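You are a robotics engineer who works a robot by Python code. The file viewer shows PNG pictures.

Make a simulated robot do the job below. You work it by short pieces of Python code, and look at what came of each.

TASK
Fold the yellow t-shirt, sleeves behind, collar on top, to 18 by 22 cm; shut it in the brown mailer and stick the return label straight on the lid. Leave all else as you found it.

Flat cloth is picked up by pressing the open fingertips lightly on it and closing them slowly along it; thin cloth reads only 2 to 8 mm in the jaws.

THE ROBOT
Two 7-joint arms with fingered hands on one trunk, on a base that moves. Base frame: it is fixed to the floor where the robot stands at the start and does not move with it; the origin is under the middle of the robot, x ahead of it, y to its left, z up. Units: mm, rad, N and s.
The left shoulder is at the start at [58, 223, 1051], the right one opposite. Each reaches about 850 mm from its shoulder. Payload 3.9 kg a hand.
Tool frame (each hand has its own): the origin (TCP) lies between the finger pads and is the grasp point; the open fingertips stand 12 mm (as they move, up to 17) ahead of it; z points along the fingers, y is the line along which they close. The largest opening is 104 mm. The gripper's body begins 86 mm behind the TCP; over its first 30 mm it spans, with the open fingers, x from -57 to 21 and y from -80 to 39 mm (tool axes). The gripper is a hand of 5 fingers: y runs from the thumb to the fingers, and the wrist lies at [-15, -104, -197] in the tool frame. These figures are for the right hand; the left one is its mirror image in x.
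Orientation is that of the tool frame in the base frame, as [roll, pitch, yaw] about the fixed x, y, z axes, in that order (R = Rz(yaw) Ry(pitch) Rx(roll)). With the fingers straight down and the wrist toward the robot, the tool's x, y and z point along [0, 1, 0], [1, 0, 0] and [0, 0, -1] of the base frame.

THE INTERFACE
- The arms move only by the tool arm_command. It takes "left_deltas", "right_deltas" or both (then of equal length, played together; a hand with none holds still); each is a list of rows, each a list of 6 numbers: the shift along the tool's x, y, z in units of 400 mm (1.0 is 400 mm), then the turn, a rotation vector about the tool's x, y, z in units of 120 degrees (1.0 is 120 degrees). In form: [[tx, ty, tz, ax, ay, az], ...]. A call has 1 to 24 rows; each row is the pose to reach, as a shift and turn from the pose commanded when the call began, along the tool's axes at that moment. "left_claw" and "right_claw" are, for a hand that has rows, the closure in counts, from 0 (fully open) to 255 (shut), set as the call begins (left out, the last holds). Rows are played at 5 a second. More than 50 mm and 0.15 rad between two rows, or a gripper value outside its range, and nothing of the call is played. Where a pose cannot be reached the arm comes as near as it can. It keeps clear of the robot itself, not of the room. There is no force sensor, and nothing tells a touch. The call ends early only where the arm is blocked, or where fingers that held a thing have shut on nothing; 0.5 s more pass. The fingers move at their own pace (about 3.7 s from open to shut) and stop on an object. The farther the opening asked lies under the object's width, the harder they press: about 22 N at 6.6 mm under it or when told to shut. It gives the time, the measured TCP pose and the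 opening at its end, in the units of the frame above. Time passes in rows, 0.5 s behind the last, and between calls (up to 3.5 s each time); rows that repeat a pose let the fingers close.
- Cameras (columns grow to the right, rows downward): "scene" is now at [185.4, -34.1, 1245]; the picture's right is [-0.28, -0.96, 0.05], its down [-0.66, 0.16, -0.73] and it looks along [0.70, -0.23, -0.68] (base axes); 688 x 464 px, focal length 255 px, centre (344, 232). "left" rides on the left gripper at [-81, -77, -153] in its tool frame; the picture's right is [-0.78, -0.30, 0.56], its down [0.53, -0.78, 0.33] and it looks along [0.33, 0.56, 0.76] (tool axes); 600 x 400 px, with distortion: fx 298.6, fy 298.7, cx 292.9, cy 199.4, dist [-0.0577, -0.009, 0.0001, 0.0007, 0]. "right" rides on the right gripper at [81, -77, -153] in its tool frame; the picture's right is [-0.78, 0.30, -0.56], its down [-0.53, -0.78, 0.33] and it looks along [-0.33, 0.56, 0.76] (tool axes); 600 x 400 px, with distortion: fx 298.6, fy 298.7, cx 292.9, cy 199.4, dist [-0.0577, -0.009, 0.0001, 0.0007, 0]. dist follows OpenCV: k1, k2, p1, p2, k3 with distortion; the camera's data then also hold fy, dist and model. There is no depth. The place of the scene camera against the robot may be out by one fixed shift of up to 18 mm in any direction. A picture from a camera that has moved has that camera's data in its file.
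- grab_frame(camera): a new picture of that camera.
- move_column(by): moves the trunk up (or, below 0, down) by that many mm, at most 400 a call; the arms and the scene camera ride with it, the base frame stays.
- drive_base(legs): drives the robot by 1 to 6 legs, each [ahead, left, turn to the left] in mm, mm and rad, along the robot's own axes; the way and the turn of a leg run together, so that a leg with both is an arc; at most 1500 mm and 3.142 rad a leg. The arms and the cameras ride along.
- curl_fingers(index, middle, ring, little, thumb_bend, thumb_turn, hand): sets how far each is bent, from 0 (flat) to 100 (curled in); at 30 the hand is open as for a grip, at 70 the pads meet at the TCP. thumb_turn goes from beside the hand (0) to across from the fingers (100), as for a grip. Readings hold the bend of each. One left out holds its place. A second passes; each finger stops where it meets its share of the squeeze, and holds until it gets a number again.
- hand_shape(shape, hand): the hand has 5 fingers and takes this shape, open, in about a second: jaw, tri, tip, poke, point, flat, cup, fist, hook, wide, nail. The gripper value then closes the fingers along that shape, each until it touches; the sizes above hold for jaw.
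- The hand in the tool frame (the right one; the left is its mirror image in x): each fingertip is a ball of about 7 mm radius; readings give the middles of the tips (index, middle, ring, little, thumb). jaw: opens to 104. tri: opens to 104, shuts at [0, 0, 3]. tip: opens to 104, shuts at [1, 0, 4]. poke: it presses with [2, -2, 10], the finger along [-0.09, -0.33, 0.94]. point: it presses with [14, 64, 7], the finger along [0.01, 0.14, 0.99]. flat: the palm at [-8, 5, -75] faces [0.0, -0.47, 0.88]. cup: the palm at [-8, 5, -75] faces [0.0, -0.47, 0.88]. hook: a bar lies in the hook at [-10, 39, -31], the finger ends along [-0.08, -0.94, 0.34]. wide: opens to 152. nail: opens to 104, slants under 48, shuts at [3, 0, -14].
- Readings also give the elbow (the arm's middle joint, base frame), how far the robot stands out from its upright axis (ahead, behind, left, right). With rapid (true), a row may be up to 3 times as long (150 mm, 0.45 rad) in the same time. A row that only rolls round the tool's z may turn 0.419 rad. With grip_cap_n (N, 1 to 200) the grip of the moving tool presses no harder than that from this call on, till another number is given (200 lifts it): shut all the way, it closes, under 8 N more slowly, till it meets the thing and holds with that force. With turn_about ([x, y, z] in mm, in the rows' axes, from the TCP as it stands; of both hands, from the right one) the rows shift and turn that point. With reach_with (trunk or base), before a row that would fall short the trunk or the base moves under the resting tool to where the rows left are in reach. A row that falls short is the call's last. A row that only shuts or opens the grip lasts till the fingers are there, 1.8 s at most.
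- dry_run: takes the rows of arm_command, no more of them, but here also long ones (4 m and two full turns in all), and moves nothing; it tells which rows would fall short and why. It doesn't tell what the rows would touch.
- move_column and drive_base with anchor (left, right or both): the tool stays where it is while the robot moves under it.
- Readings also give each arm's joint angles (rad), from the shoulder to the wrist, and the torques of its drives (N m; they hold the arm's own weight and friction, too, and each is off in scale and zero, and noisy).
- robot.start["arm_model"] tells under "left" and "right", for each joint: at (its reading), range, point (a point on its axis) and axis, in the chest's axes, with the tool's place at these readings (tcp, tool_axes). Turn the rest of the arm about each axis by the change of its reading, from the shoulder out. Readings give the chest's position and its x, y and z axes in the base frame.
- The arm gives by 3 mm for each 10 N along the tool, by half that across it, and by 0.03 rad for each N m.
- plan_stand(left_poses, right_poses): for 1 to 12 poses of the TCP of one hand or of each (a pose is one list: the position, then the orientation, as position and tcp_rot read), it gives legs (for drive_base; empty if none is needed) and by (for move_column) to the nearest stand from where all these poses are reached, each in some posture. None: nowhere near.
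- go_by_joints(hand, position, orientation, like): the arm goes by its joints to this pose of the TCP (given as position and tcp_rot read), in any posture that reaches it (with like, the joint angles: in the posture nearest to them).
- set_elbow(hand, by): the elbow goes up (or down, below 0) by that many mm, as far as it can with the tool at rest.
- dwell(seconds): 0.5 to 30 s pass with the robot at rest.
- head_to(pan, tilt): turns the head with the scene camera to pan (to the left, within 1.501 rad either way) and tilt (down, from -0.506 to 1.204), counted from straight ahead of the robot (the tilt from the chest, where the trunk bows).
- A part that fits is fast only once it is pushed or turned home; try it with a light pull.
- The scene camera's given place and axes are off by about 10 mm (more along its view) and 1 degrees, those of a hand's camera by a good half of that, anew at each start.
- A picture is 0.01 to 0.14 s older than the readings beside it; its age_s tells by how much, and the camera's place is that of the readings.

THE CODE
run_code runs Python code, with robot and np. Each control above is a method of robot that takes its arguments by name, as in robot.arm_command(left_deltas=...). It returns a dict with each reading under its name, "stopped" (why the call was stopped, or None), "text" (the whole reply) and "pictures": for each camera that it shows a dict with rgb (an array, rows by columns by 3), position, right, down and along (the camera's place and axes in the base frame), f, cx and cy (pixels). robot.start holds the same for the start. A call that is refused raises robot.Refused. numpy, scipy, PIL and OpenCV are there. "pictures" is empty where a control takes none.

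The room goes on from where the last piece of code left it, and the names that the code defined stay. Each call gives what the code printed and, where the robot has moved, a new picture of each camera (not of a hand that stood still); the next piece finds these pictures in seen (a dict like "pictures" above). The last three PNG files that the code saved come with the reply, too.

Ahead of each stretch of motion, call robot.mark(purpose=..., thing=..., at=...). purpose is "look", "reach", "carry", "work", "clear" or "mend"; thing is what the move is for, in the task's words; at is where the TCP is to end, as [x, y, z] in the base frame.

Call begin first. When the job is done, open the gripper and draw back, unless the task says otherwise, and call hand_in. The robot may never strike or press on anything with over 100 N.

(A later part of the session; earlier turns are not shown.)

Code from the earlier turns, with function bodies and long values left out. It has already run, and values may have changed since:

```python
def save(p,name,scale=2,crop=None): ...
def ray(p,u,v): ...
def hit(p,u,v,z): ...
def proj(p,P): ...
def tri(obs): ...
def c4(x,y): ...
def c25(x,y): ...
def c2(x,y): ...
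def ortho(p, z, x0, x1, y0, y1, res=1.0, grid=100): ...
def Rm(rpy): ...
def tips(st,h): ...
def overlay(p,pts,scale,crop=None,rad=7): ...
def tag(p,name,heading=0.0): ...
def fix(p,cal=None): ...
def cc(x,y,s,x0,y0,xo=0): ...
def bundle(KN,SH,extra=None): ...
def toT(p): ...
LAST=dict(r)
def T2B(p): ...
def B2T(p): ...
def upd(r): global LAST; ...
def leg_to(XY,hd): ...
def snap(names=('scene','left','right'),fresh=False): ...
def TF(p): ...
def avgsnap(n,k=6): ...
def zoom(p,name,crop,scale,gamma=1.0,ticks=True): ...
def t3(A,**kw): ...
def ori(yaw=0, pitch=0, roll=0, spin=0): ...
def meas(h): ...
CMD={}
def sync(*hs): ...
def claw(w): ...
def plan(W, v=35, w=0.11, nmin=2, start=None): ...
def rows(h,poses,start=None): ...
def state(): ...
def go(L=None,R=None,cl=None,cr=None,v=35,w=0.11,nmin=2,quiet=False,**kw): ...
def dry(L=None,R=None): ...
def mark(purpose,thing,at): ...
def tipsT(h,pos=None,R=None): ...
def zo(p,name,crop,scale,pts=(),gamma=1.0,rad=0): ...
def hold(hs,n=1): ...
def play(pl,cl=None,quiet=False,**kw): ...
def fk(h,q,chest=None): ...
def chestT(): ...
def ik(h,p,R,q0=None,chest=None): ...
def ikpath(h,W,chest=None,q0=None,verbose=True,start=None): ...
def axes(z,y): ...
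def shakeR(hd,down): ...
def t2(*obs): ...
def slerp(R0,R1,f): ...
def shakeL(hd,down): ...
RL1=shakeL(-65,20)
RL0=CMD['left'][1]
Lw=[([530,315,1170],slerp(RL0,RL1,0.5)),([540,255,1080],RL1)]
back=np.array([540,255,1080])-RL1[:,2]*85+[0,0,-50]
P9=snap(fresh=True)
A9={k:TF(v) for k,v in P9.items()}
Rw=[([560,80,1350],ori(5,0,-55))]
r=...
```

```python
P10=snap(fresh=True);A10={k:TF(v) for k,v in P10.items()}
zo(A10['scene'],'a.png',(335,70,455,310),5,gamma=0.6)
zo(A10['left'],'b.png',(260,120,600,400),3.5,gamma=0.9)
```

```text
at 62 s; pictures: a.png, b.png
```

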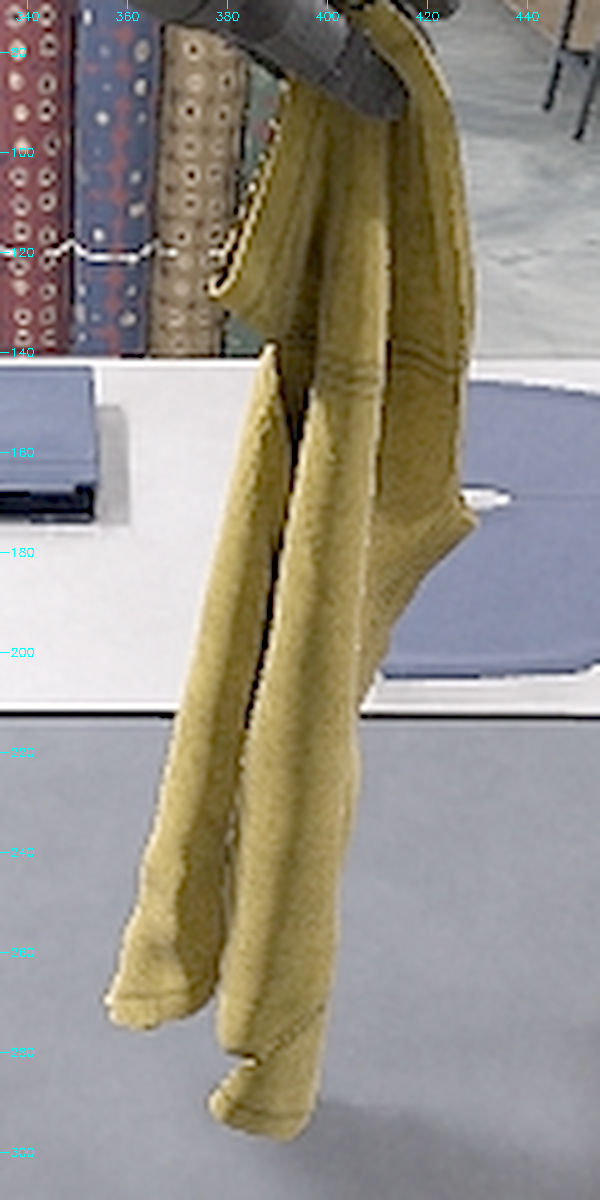

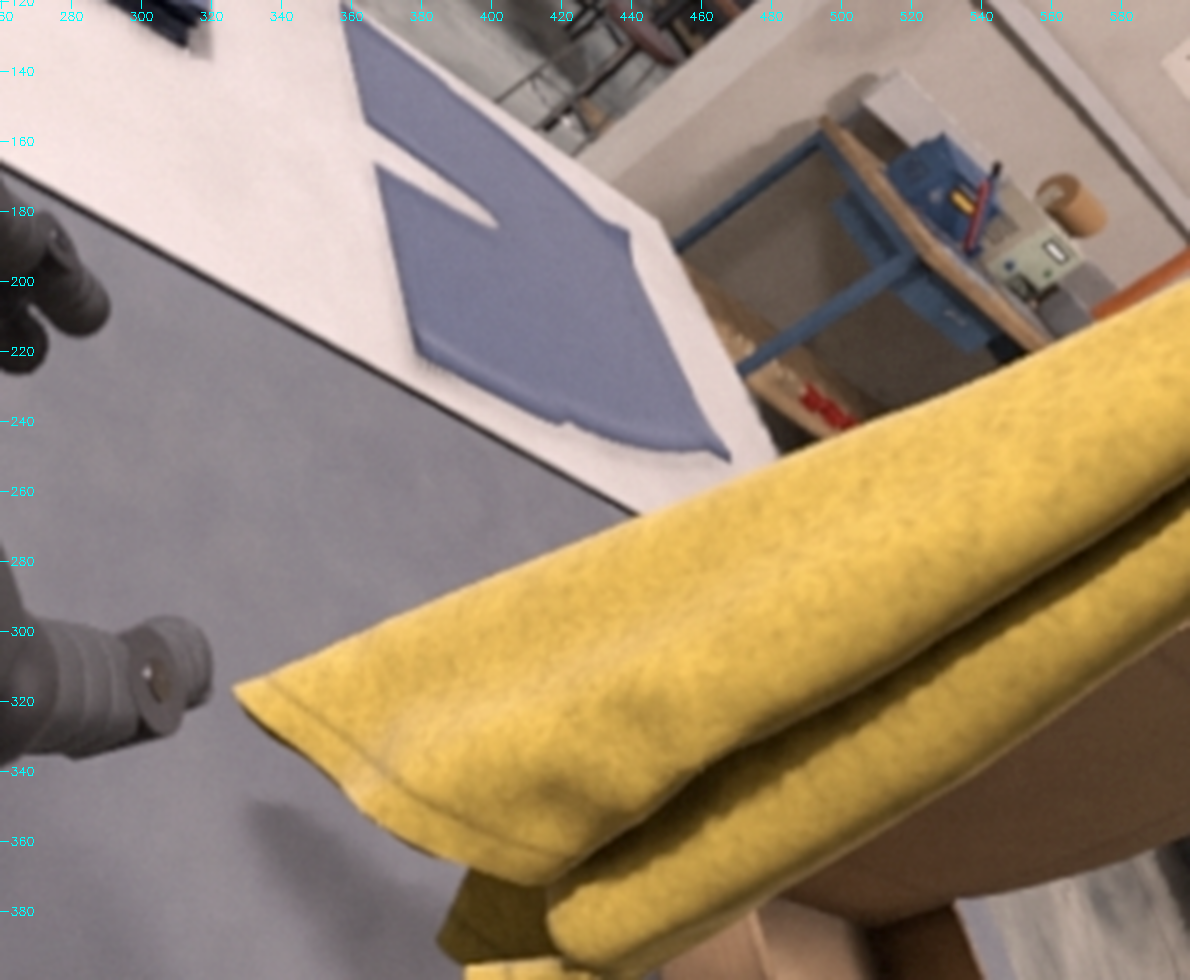

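```python
def epi(pa,uva,pb,zs):
    P=np.array([hit(pa,*uva,z) for z in zs]);return P,proj(pb,P)
for uv in ((417,371),(385,364),(362,350),(326,316),(417,385),(393,396),(385,388)):
    P,q=epi(A10['left'],uv,A10['scene'],[1020,1000,980,960,940,900,860])
    print(uv,' | '.join('%d,%d,%d->%d,%d'%(*a,*b) for a,b in zip(P,q)))
```

```text
(417, 371) 478,166,1020->347,267 | 489,140,1000->358,269 | 500,113,980->369,271 | 511,86,960->380,272 | 522,60,940->389,274 | 545,6,900->406,277 | 567,-46,860->421,280
(385, 364) 475,206,1020->328,268 | 486,183,1000->339,270 | 496,161,980->349,272 | 507,139,960->358,274 | 518,117,940->366,275 | 540,72,900->382,278 | 561,28,860->395,281
(362, 350) 480,230,1020->317,266 | 491,210,1000->327,268 | 503,191,980->336,270 | 514,171,960->344,271 | 526,152,940->352,273 | 548,113,900->366,276 | 571,74,860->379,278
(326, 316) 497,265,1020->302,260 | 511,250,1000->310,261 | 524,234,980->318,262 | 537,219,960->325,264 | 551,203,940->332,265 | 577,172,900->344,267 | 604,141,860->355,269
(417, 385) 466,170,1020->345,271 | 475,144,1000->357,274 | 485,118,980->368,276 | 495,92,960->378,278 | 505,65,940->388,280 | 524,13,900->405,283 | 544,-39,860->420,286
(393, 396) 452,202,1020->330,276 | 460,179,1000->341,279 | 468,156,980->351,282 | 476,134,960->360,284 | 485,111,940->369,286 | 501,66,900->386,291 | 517,21,860->400,294
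(385, 388) 456,209,1020->326,275 | 465,188,1000->337,277 | 473,166,980->347,280 | 482,144,960->356,282 | 491,122,940->365,284 | 508,79,900->380,288 | 525,35,860->394,292
at 62 s; pictures: none, as the robot has not moved
```

```python
RL1=shakeL(-45,30);RL0=CMD['left'][1]
Rw=[([495,-15,1300],ori(0,0,-50)),([505,0,1235],ori(0,5,-45)),([600,175,1228],ori(-5,10,-35))]
Lw=[([500,335,1030],slerp(RL0,RL1,0.3)),([495,340,1000],slerp(RL0,RL1,0.5)),([480,345,950],RL1)]
ikpath('right',Rw);ikpath('left',Lw+[([590,220,875],None)])
r=dry(L=Lw,R=Rw)
if 'every row is in reach' in r['text']:
    mark('work','yellow t-shirt',[600,175,1228])
    r=go(L=Lw,R=Rw,v=25,w=0.10)
```

```text
right [ 495.  -15. 1300.] err 0.0 q [ 2.46  0.3  -2.13  1.73 -1.72  1.68 -2.3 ] margin 0.33 j6 elb [ 236. -126. 1502.] wr [ 424.   93. 1410.]
right [ 505.    0. 1235.] err 0.0 q [ 2.34  0.31 -2.12  1.83 -1.85  1.64 -2.05] margin 0.37 j6 elb [ 264. -130. 1474.] wr [ 424.   98. 1347.]
right [ 600.  175. 1228.] err 0.0 q [ 2.03 -0.18 -1.94  1.   -1.93  1.65 -2.13] margin 0.22 j2 elb [ 317.   30. 1397.] wr [ 513.  259. 1348.]
left [ 500.  335. 1030.] err 0.0 q [ 0.3   0.95 -0.66  2.15  0.08 -0.66  2.22] margin 0.36 j4 elb [ 102.  658. 1073.] wr [ 363.  424. 1077.]
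left [ 495.  340. 1000.] err 0.0 q [ 0.11  0.77 -0.47  2.15  0.07 -0.72  2.02] margin 0.37 j4 elb [  71.  620. 1022.] wr [ 354.  418. 1052.]
left [480. 345. 950.] err 0.0 q [-0.06  0.51 -0.37  2.14 -0.18 -0.85  1.92] margin 0.37 j4 elb [ 29. 553. 971.] wr [ 330.  394. 1014.]
left [590. 220. 875.] err 0.0 q [ 0.25  0.09 -0.53  1.51 -0.48 -0.68  2.  ] margin 0.50 j2 elb [125. 419. 948.] wr [440. 269. 939.]
every row is in reach
left fingertips at the last pose, as now bent (base frame): [[352.0, 521.0, 954.0], [344.0, 524.0, 939.0], [334.0, 530.0, 928.0], [318.0, 539.0, 920.0], [317.0, 455.0, 950.0]]
right fingertips at the last pose, as now bent (base frame): [[509.0, 377.0, 1221.0], [504.0, 358.0, 1232.0], [506.0, 349.0, 1243.0], [506.0, 343.0, 1263.0], [499.0, 368.0, 1225.0]]
left [478.8 345.4 950.7] err [-1.2  0.4  0.7] rot err 0.008 w 58.5 q [ 0.55  0.98 -1.22  2.15 -0.35 -1.04  2.74] elb [ 136.  659. 1096.]
right [ 599.4  174.2 1228.3] err [-0.6 -0.8  0.3] rot err 0.007 w 0.0 q [ 2.   -0.17 -1.88  1.01 -1.99  1.69 -2.15] elb [ 321.   24. 1390.]
t 66.1 chest [ -10.  175. 1261.] [-376.0, 16.0]
at 66 s; pictures: scene, right, left
```

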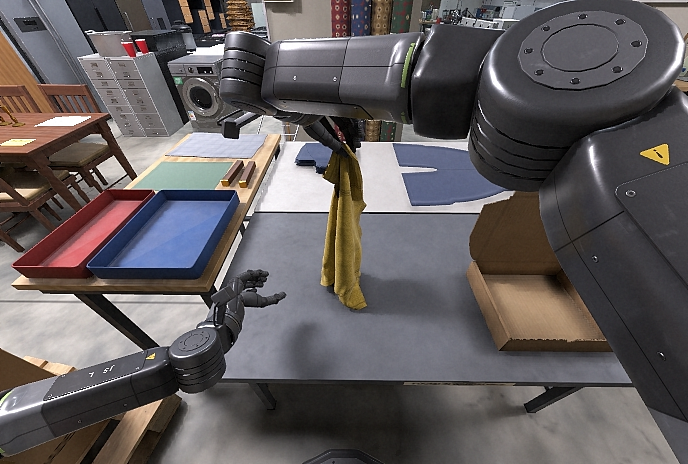

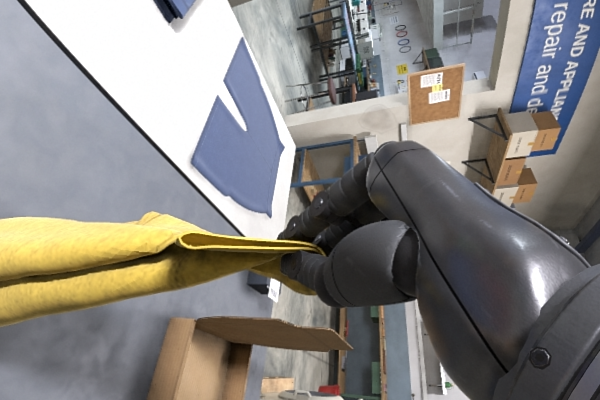

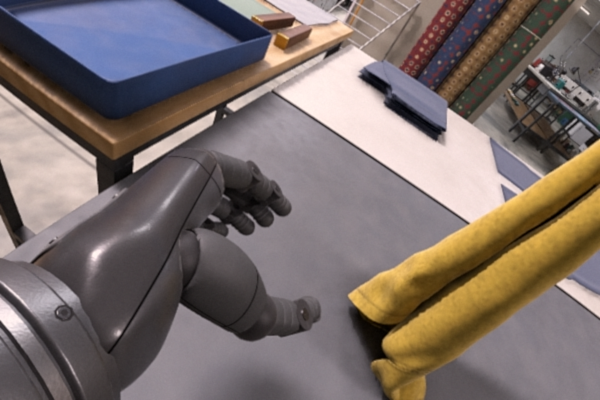

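```python
P11=snap(fresh=True);A11={k:TF(v) for k,v in P11.items()}
zo(A11['scene'],'a.png',(300,135,390,320),6,gamma=0.6)
zo(A11['left'],'b.png',(320,140,600,400),4,gamma=0.8)
zo(A11['right'],'c.png',(0,190,340,340),4,gamma=0.9)
```

```text
at 68 s; pictures: a.png, b.png, c.png
```

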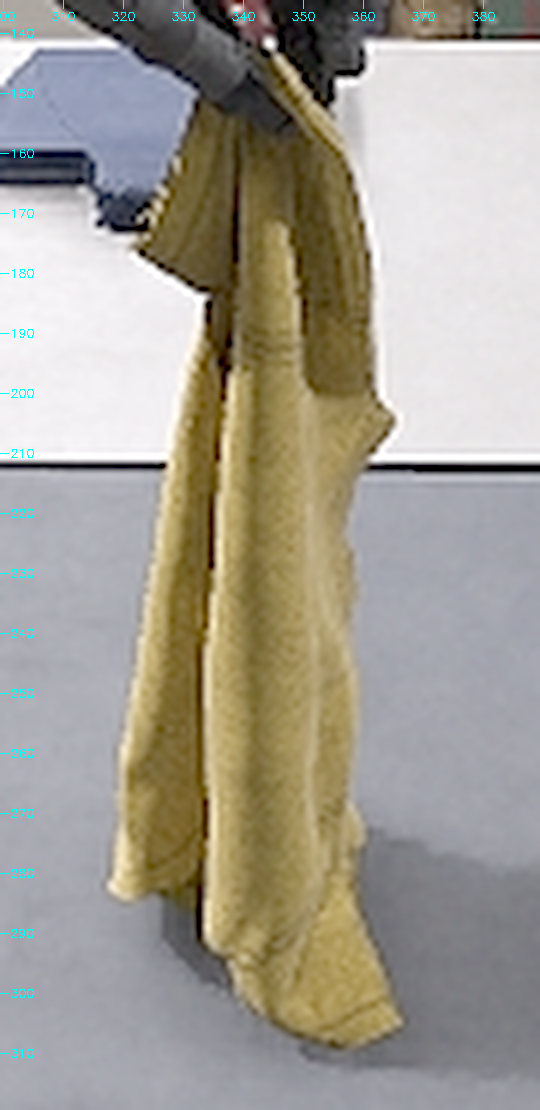

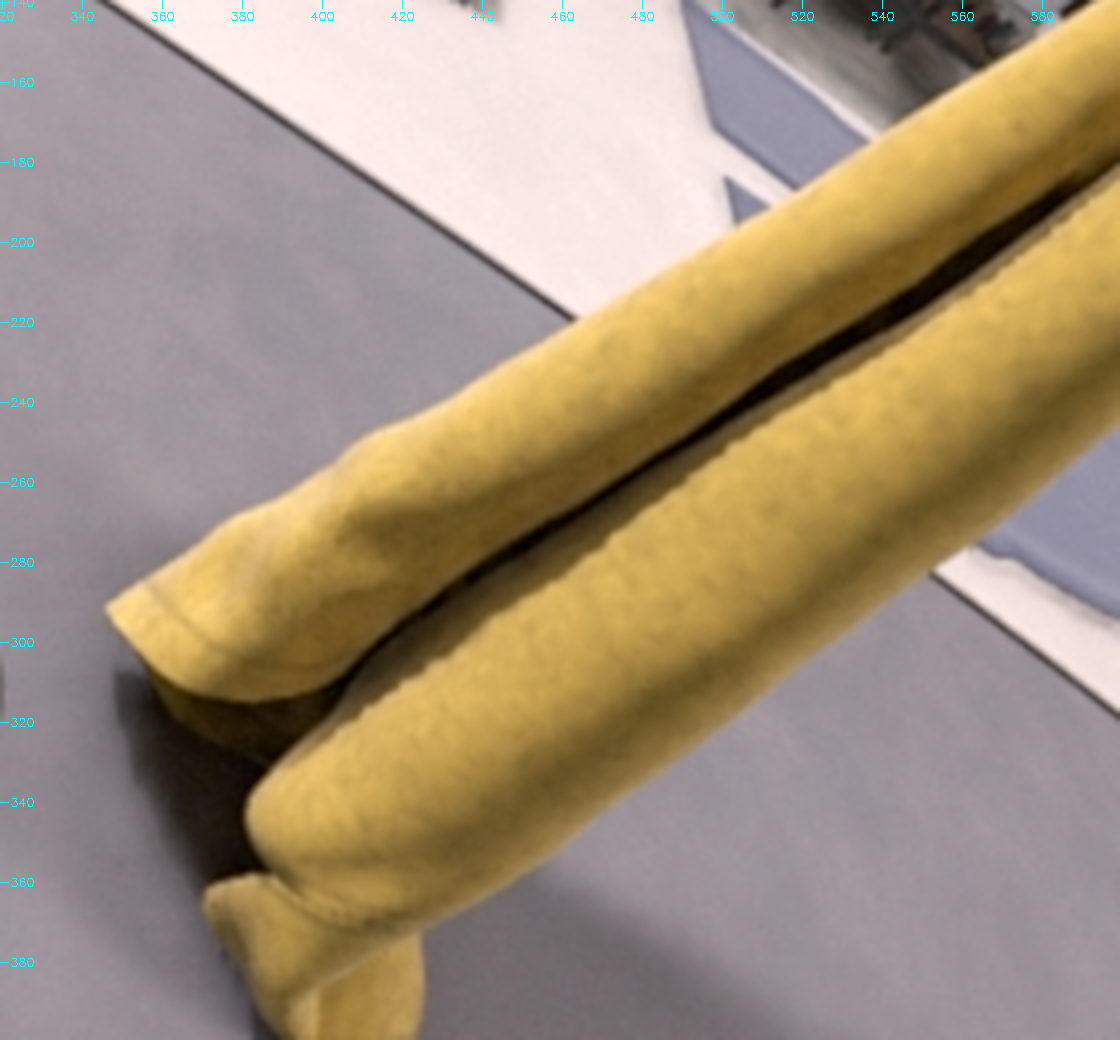

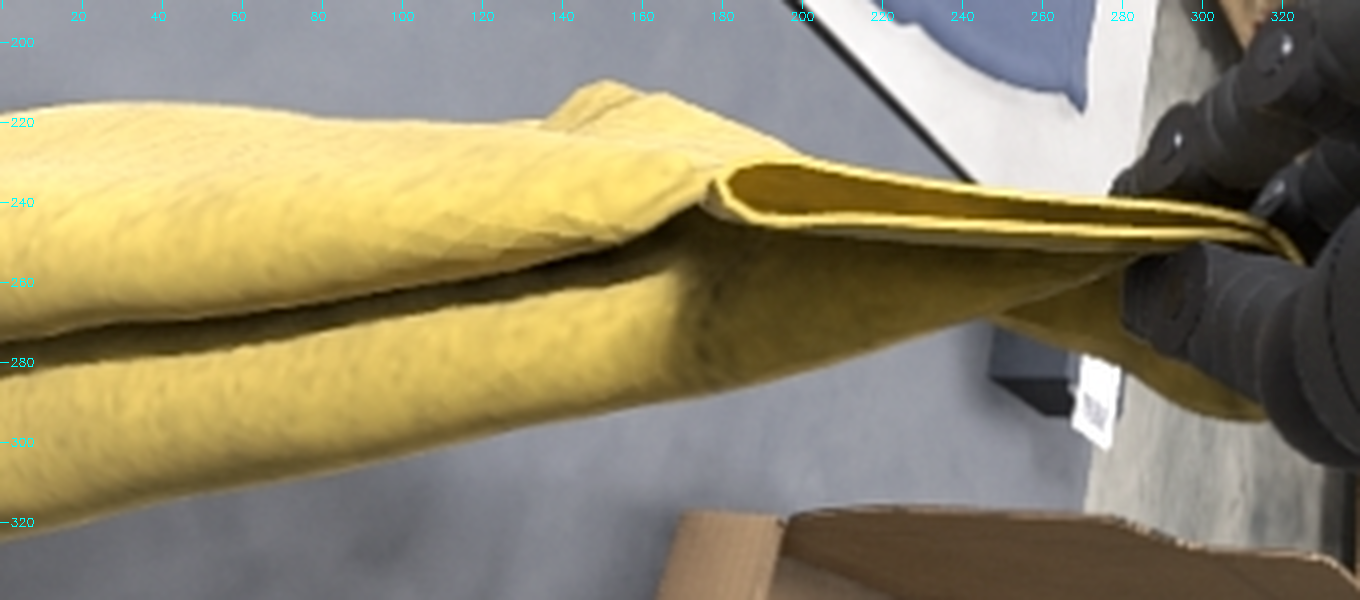

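```python
for uv in ((346,292),(362,308),(385,315),(405,309),(381,343),(371,365),(393,332),(360,316),(435,286)):
    P,q=epi(A11['left'],uv,A11['scene'],[900,880,860,850,840,830,820,800])
    print(uv,' | '.join('%d,%d,%d->%d,%d'%(*a,*b) for a,b in zip(P,q)))
print(A11['left']['position'])
a=avgsnap('scene',8);b=avgsnap('left',8)
zo(TF(a),'a.png',(310,240,375,315),14,gamma=0.5)
zo(TF(b),'b.png',(330,240,480,390),7,gamma=0.5)
```

```text
(346, 292) 521,280,900->302,284 | 537,273,880->307,283 | 553,266,860->311,283 | 561,263,850->312,282 | 569,259,840->314,282 | 578,255,830->316,282 | 586,252,820->318,282 | 602,245,800->321,281
(362, 308) 516,262,900->309,285 | 532,253,880->314,285 | 548,244,860->318,284 | 555,240,850->320,284 | 563,235,840->322,284 | 571,231,830->324,284 | 579,227,820->326,284 | 595,218,800->329,283
(385, 315) 524,240,900->318,283 | 540,229,880->323,282 | 557,217,860->328,282 | 565,212,850->330,281 | 574,206,840->332,281 | 582,201,830->334,281 | 590,195,820->336,281 | 607,184,800->340,280
(405, 309) 543,221,900->326,277 | 562,208,880->331,276 | 580,195,860->336,275 | 589,189,850->338,275 | 599,182,840->341,274 | 608,176,830->343,274 | 617,170,820->345,274 | 635,157,800->349,273
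(381, 343) 497,238,900->318,291 | 511,226,880->323,291 | 525,215,860->328,291 | 532,209,850->330,291 | 539,204,840->333,291 | 546,198,830->335,291 | 553,193,820->337,291 | 567,181,800->341,291
(371, 365) 475,242,900->316,299 | 487,231,880->321,299 | 498,220,860->326,300 | 504,215,850->328,300 | 510,209,840->330,300 | 516,204,830->332,300 | 522,198,820->335,300 | 534,188,800->339,301
(393, 332) 513,229,900->322,286 | 529,217,880->327,286 | 544,205,860->332,285 | 552,199,850->335,285 | 560,192,840->337,285 | 567,186,830->339,285 | 575,180,820->341,285 | 591,168,800->345,285
(360, 316) 508,262,900->309,288 | 523,253,880->314,288 | 538,244,860->318,287 | 545,239,850->320,287 | 553,235,840->322,287 | 560,231,830->324,287 | 568,226,820->326,287 | 583,217,800->329,287
(435, 286) 595,190,900->338,262 | 618,174,880->344,261 | 642,158,860->349,259 | 654,150,850->351,258 | 665,142,840->354,258 | 677,134,830->356,257 | 689,127,820->358,257 | 712,111,800->362,255
[ 353.15  354.69 1106.98]
at 68 s; pictures: a.png, b.png
```

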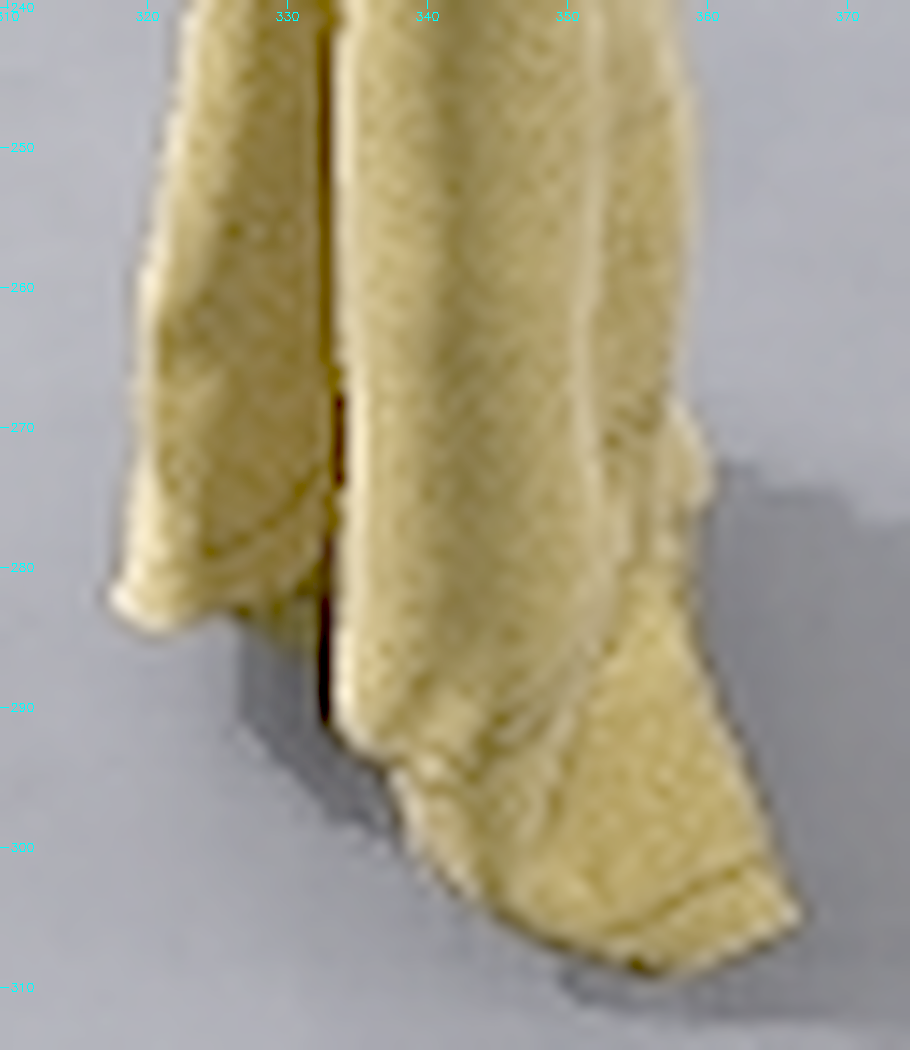

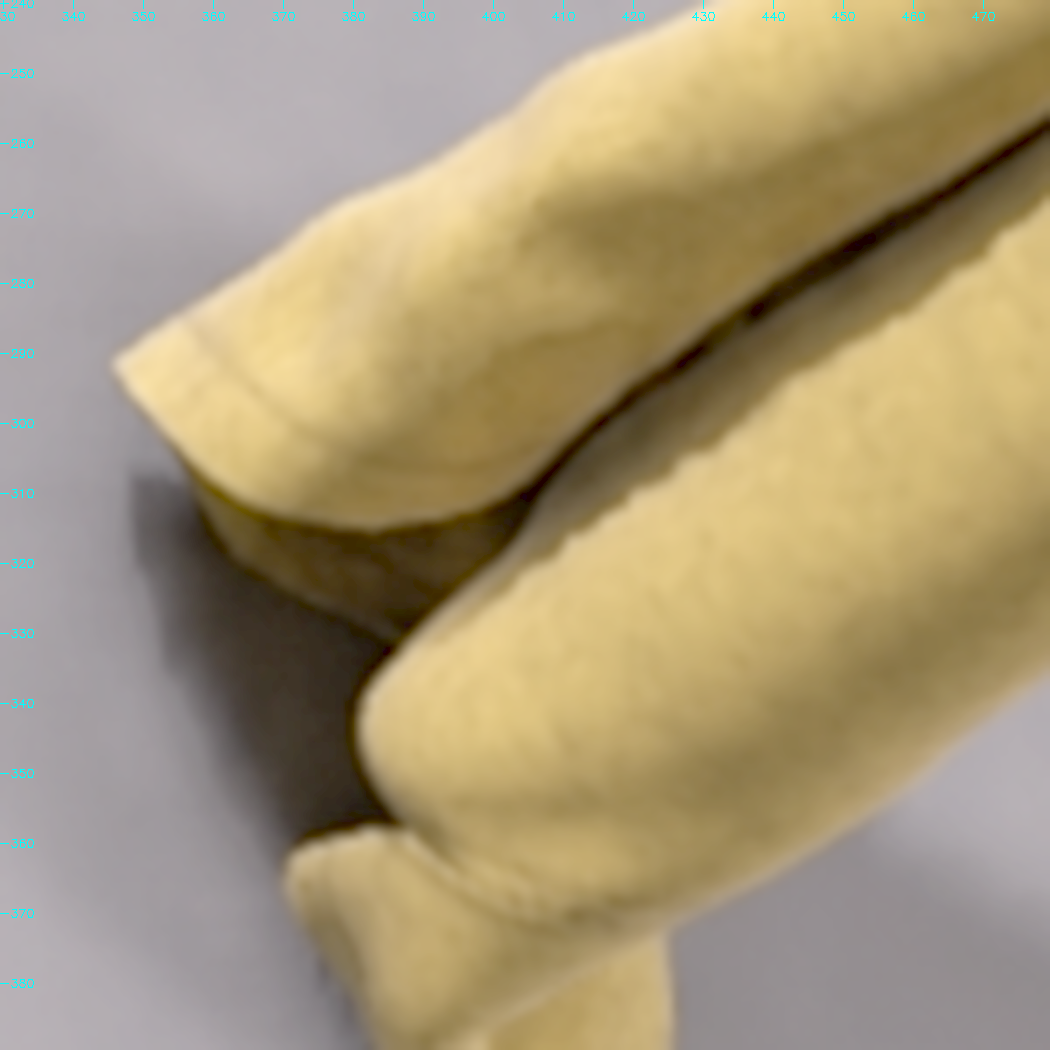

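```python
RLg=shakeL(-70,20);tg=np.array([578,227,866.]);pre=tg-65*RLg[:,2]
Lw=[(pre,RLg)]
ikpath('left',Lw+[(tg,None)]);r=dry(L=Lw+[(tg,None)])
if 'every row is in reach' in r['text']:
    mark('reach','yellow t-shirt hem',tg)
    r=go(L=Lw,v=25,w=0.10,cl=claw(60))
    P12=snap(fresh=True);A12={k:TF(v) for k,v in P12.items()}
    zo(A12['left'],'b.png',(220,140,520,400),4,tipsT('left',tg),gamma=0.7,rad=7)
```

```text
left [557. 284. 888.] err 0.0 q [ 0.4   0.64 -0.84  1.51  0.12 -0.1   1.99] margin 1.00 j4 elb [ 145.  584. 1015.] wr [439. 400. 927.]
left [578. 227. 866.] err 0.0 q [ 0.43  0.44 -0.82  1.35  0.14 -0.11  1.84] margin 0.85 j2 elb [165. 526. 991.] wr [460. 343. 904.]
every row is in reach
left fingertips at the last pose, as now bent (base frame): [[495.0, 432.0, 871.0], [491.0, 437.0, 855.0], [486.0, 444.0, 841.0], [476.0, 458.0, 830.0], [435.0, 386.0, 866.0]]
left [557.  284.6 889.3] err [-0.2  0.2  1.1] rot err 0.009 w 58.5 q [ 0.47  0.7  -0.96  1.52 -0.44 -0.12  2.63] elb [ 156.  594. 1033.]
right [ 599.7  174.7 1228.1] err [-0.3 -0.3  0.1] rot err 0.007 w 0.0 q [ 2.   -0.17 -1.88  1.01 -1.99  1.69 -2.15] elb [ 321.   24. 1390.]
t 70.3 chest [ -10.  175. 1262.] [-376.0, 16.0]
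at 70 s; pictures: scene, left, b.png
```

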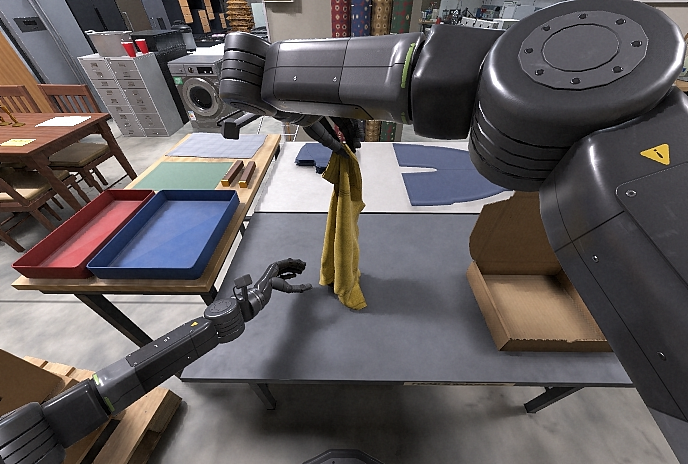

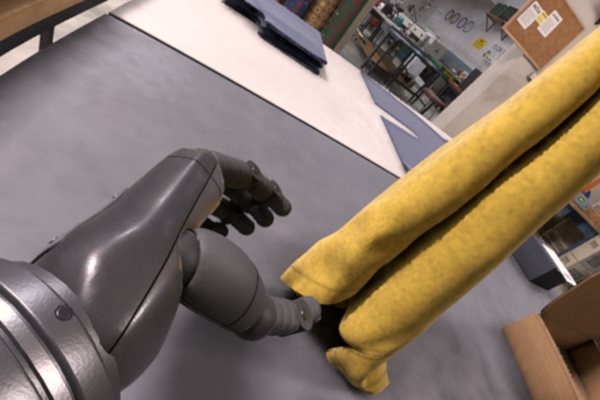

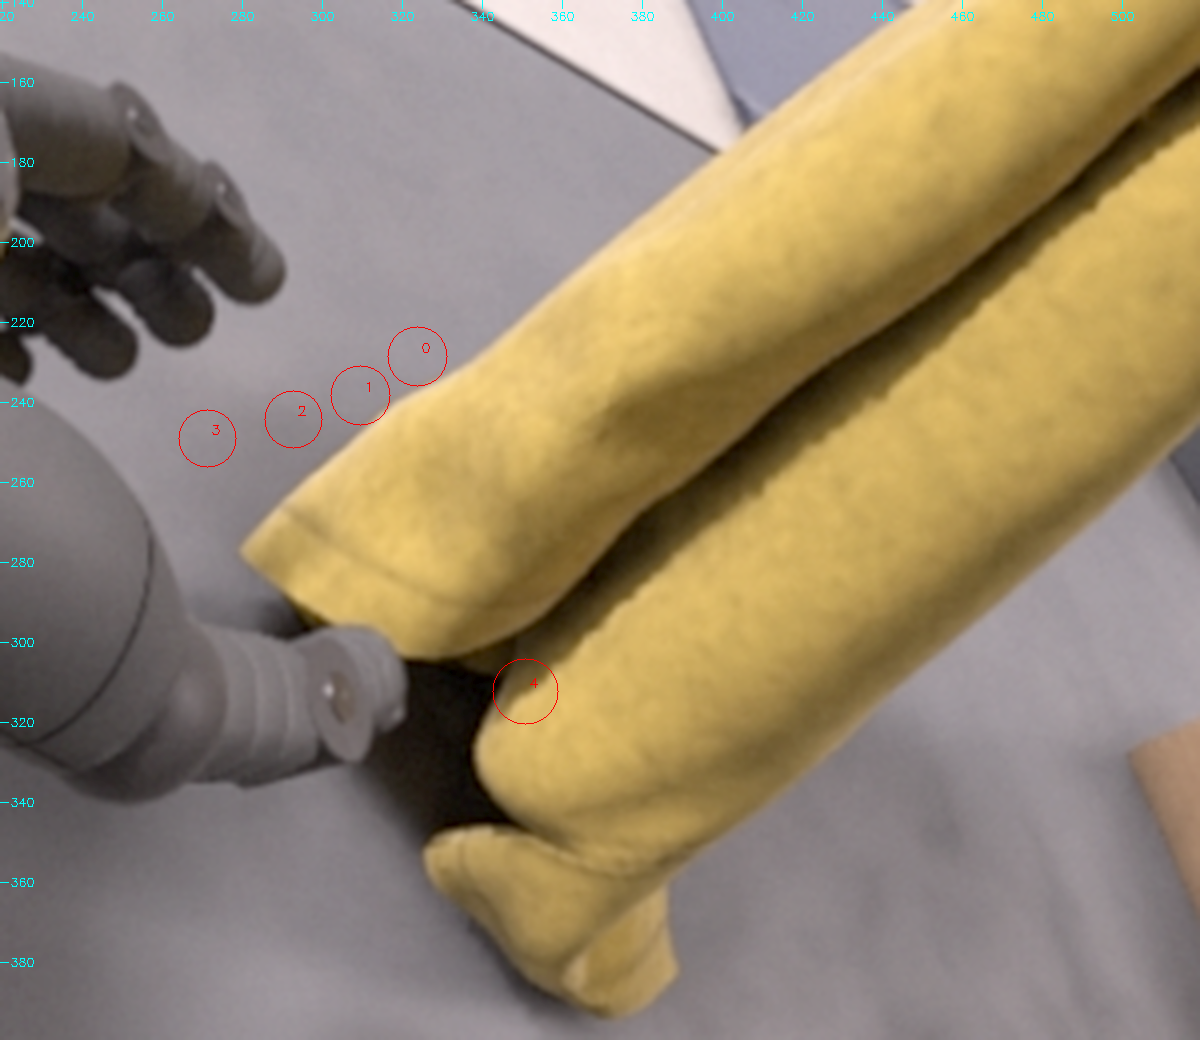

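```python
hem12=np.array([(280,277.5),(292,289),(305,298),(320,304),(330,304.5),(340,302),(349,298),(357,292),(367,281),(377,269)],float)
hem11=[(346,292),(352,299),(360,307),(368,312),(376,314.5),(385,315),(395,313),(403,310),(410,303),(418,296)]
def curve3(pa,ca,pb,cb):
    cb=np.array(cb,float);s=np.linspace(0,len(cb)-1,400);cbd=np.stack([np.interp(s,np.arange(len(cb)),cb[:,k]) for k in (0,1)],1)
    for uv in ca:
        o,d=ray(pa,*uv);P=o+np.outer(np.arange(150,600,1.),d);q=proj(pb,P)
        D=np.linalg.norm(q[:,None]-cbd[None],axis=2);i,j=np.unravel_index(D.argmin(),D.shape)
        print(uv,P[i].round(),'miss %.1f'%D[i,j],cbd[j].round(),'scene',proj(A11['scene'],P[i])[0].round(1))
curve3(A11['left'],hem11,A12['left'],hem12)
print(t2((A11['left'],(405,263)),(A12['left'],(367,245))))
```

```text
(346, 292) [546. 270. 870.] miss 0.0 [290. 287.] scene [309.1 283.3]
(352, 299) [607. 230. 789.] miss 0.0 [281. 278.] scene [326.4 282.9]
(360, 307) [542. 250. 867.] miss 0.1 [311. 300.] scene [316.4 285. ]
(368, 312) [540. 242. 870.] miss 0.1 [323. 304.] scene [319.1 285. ]
(376, 314.5) [542. 234. 872.] miss 0.1 [333. 304.] scene [322.1 284.2]
(385, 315) [545. 226. 875.] miss 0.2 [344. 300.] scene [324.9 282.5]
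(395, 313) [550. 219. 880.] miss 0.2 [355. 294.] scene [327.7 279.9]
(403, 310) [557. 213. 883.] miss 0.1 [362. 286.] scene [330.  277.3]
(410, 303) [559. 214. 894.] miss 0.2 [371. 277.] scene [329.6 273.9]
(418, 296) [566. 211. 902.] miss 4.2 [377. 269.] scene [330.5 270.3]
(array([552.1, 252.7, 933.9]), [4.3, 4.3])
at 70 s; pictures: none, as the robot has not moved
```

```python
tg=np.array([569,231,878.])
r=go(L=[(tg,None)],v=18,quiet=True)
r=play(hold(['left'],2),{'left':255})
print(LAST['left_fingertips'])
```

```text
left [568.5 231.2 879.1] err [-0.5  0.2  1.1] rot err 0.009 w 0.0 q [ 0.5   0.56 -0.99  1.45 -0.44 -0.17  2.57] elb [ 176.  554. 1016.]
right [ 599.6  174.8 1228.2] err [-0.4 -0.2  0.2] rot err 0.007 w 0.0 q [ 2.   -0.17 -1.88  1.01 -1.99  1.69 -2.15] elb [ 320.   25. 1390.]
t 74.8 chest [ -10.  175. 1262.] [-376.0, 16.0]
[[-5.6, 4.4, 4.9], [12.6, 1.5, 5.2], [27.8, -0.2, -0.3], [43.2, 1.2, -12.1], [-0.2, -10.2, 4.0]]
at 75 s; pictures: scene, left
```

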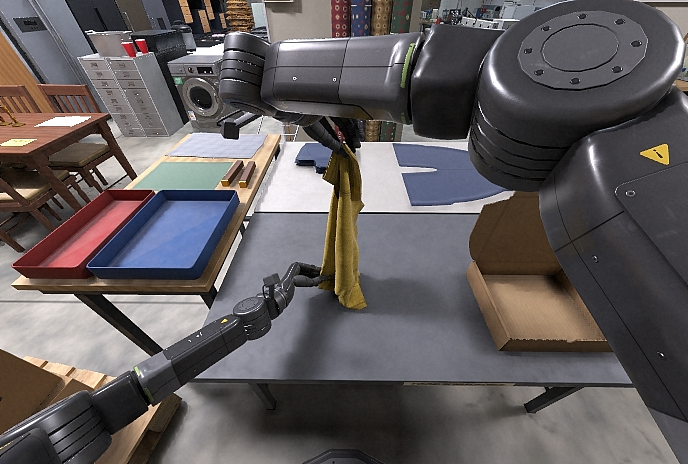

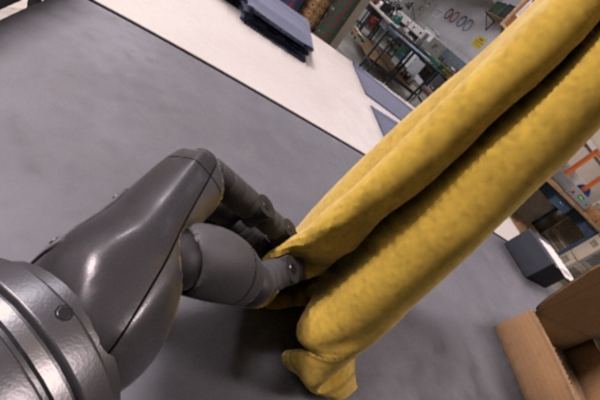

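```python
pL0,RL0=CMD['left'];pR0,RR0=CMD['right'];print(np.linalg.norm(pL0-pR0))
pL1=np.array([450,345,1170.]);pR1=np.array([450,28,1300.]);RL1=ori(0,25,0);RR1=ori(0,25,-20)
Lw=[];Rw=[]
for f in (0.25,0.5,0.75,1):
    m=(pL0+pR0)/2*(1-f)+(pL1+pR1)/2*f;d=(pL0-pR0)*(1-f)+(pL1-pR1)*f;d*=(335 if f<1 else 343)/np.linalg.norm(d)
    Lw.append((m+d/2,slerp(RL0,RL1,f)));Rw.append((m-d/2,slerp(RR0,RR1,f)))
ikpath('left',Lw);ikpath('right',Rw)
r=dry(L=Lw,R=Rw)
if 'every row is in reach' in r['text']:
    mark('work','yellow t-shirt',pL1)
    r=go(L=Lw,R=Rw,v=28,w=0.11)
    P13=snap(fresh=True);A13={k:TF(v) for k,v in P13.items()}
    zo(A13['scene'],'a.png',(200,110,480,350),5,gamma=0.6)
```

```text
355.80472172246374
left [539. 262. 944.] err 0.0 q [ 0.61  0.77 -1.06  1.84 -0.01 -0.56  2.04] margin 0.68 j4 elb [ 177.  614. 1063.] wr [ 419.  363. 1011.]
left [ 509.  297. 1012.] err 0.0 q [ 0.77  0.92 -1.09  2.13  0.19 -0.91  1.76] margin 0.38 j4 elb [ 183.  648. 1114.] wr [ 387.  374. 1102.]
left [ 479.  326. 1090.] err 0.0 q [ 1.04  0.98 -1.13  2.35  0.39 -1.28  1.53] margin 0.17 j4 elb [ 203.  660. 1168.] wr [ 354.  373. 1195.]
left [ 450.  345. 1170.] err 0.1 q [ 1.68  0.98 -1.5   2.46  0.66 -1.52  1.48] margin 0.06 j4 elb [ 227.  659. 1284.] wr [ 321.  360. 1279.]
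right [ 563.  135. 1253.] err 0.0 q [ 2.22  0.02 -1.99  1.41 -1.85  1.59 -1.93] margin 0.41 j6 elb [ 295.  -35. 1453.] wr [ 465.  208. 1371.]
right [ 526.   92. 1276.] err 0.0 q [ 2.35  0.22 -1.99  1.73 -1.86  1.56 -1.81] margin 0.44 j6 elb [ 265. -100. 1483.] wr [ 417.  154. 1391.]
right [ 488.   56. 1289.] err 0.0 q [ 2.42  0.41 -1.95  1.98 -1.91  1.57 -1.72] margin 0.43 j6 elb [ 238. -159. 1489.] wr [ 369.  106. 1399.]
right [ 450.   28. 1300.] err 0.0 q [ 2.47  0.58 -1.9   2.19 -1.95  1.6  -1.66] margin 0.32 j4 elb [ 210. -210. 1482.] wr [ 322.   66. 1405.]
every row is in reach
left fingertips at the last pose, as now bent (base frame): [[310.0, 476.0, 1168.0], [301.0, 493.0, 1167.0], [293.0, 505.0, 1171.0], [285.0, 519.0, 1183.0], [296.0, 478.0, 1163.0]]
right fingertips at the last pose, as now bent (base frame): [[419.0, 190.0, 1297.0], [416.0, 168.0, 1301.0], [418.0, 156.0, 1308.0], [417.0, 144.0, 1325.0], [410.0, 179.0, 1296.0]]
left [ 450.2  345.8 1171.1] err [0.2 0.6 1.2] rot err 0.008 w 0.0 q [ 1.63  0.99 -1.43  2.46  0.66 -1.53  1.44] elb [ 224.  658. 1276.]
right [ 449.1   27.3 1300.9] err [-0.9 -0.5  0.8] rot err 0.007 w 0.0 q [ 2.26  0.61 -1.67  2.19 -2.03  1.79 -1.74] elb [ 245. -220. 1440.]
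t 78.4 chest [ -11.  174. 1261.] [-376.0, 16.0]
at 80 s; pictures: scene, right, left, a.png
```

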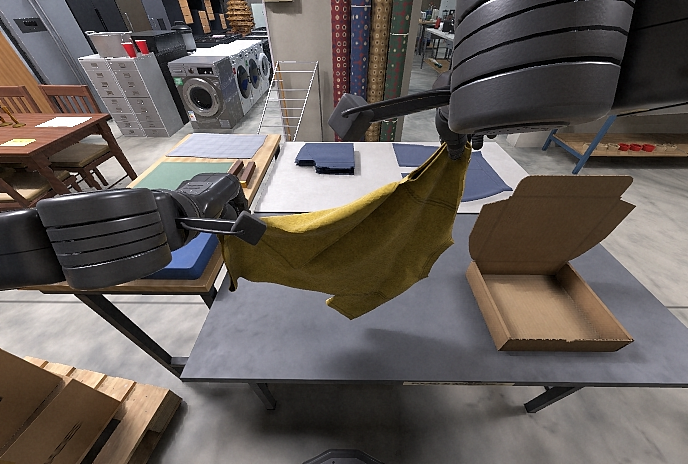

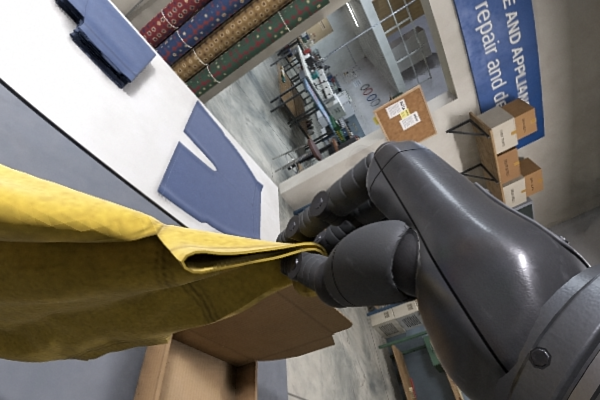

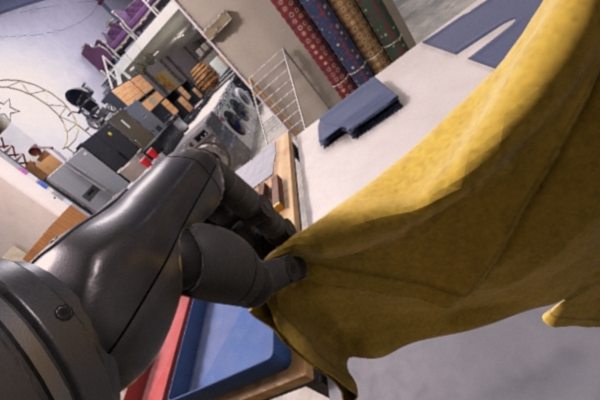

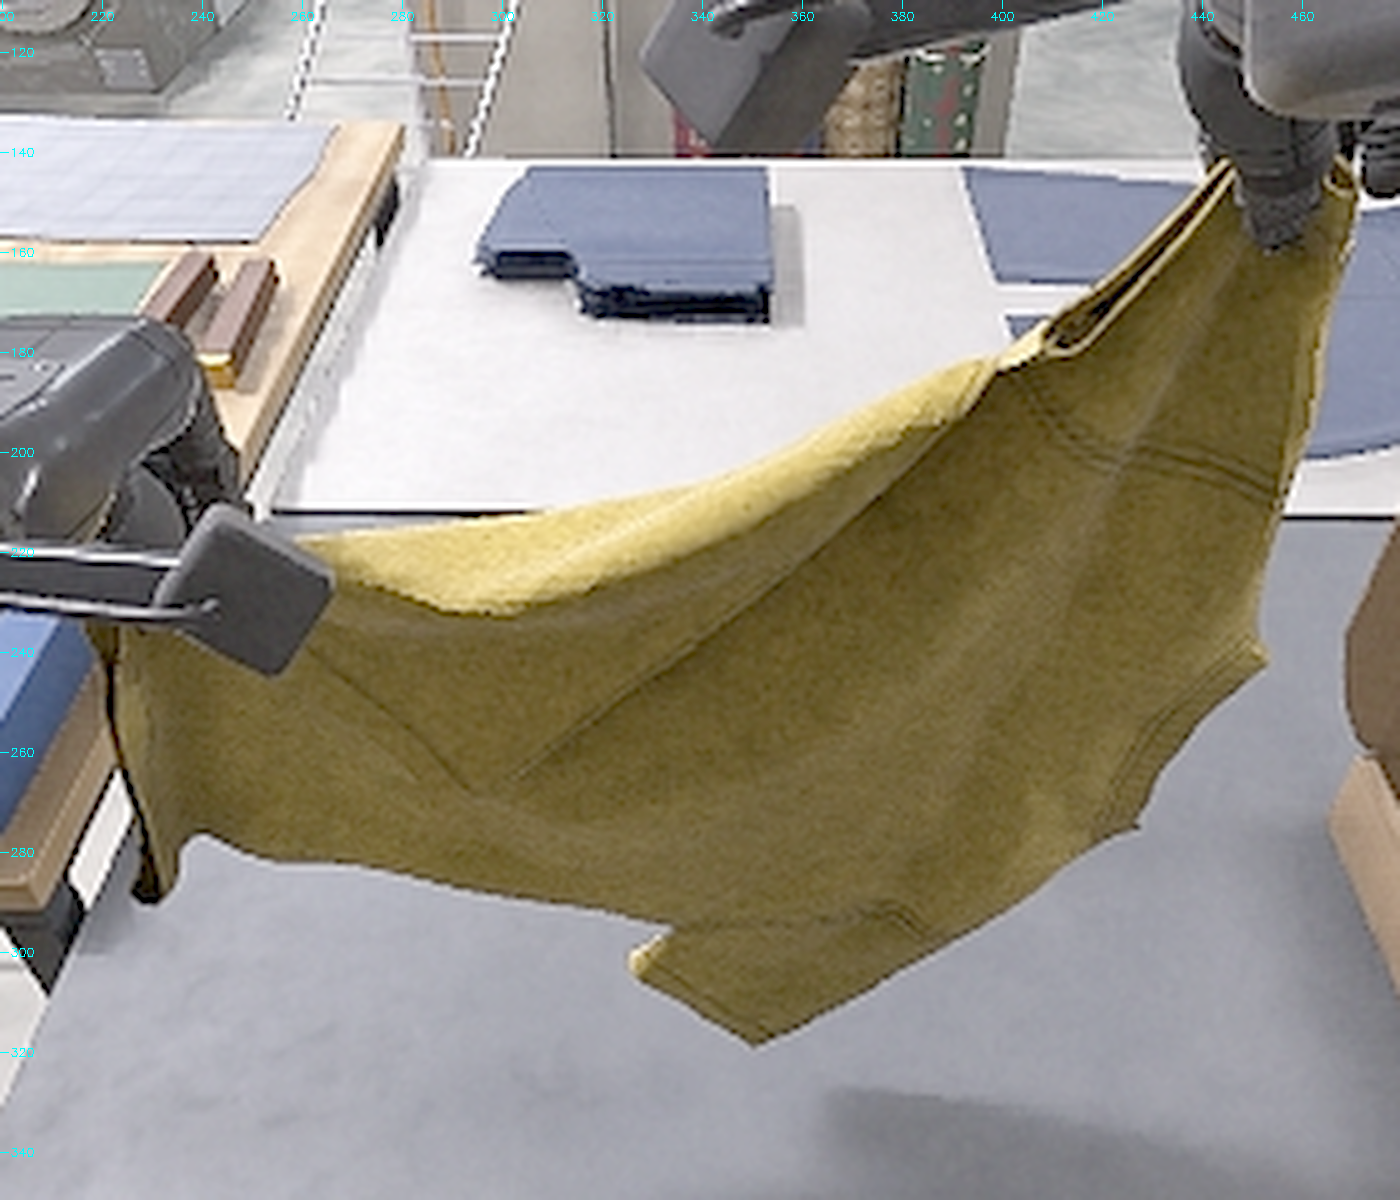

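```python
zo(TF(avgsnap('left',6)),'b.png',(230,60,600,400),3.5,gamma=0.55)
zo(TF(avgsnap('right',6)),'c.png',(0,160,400,400),3.5,gamma=0.6)
```

```text
at 80 s; pictures: b.png, c.png
```

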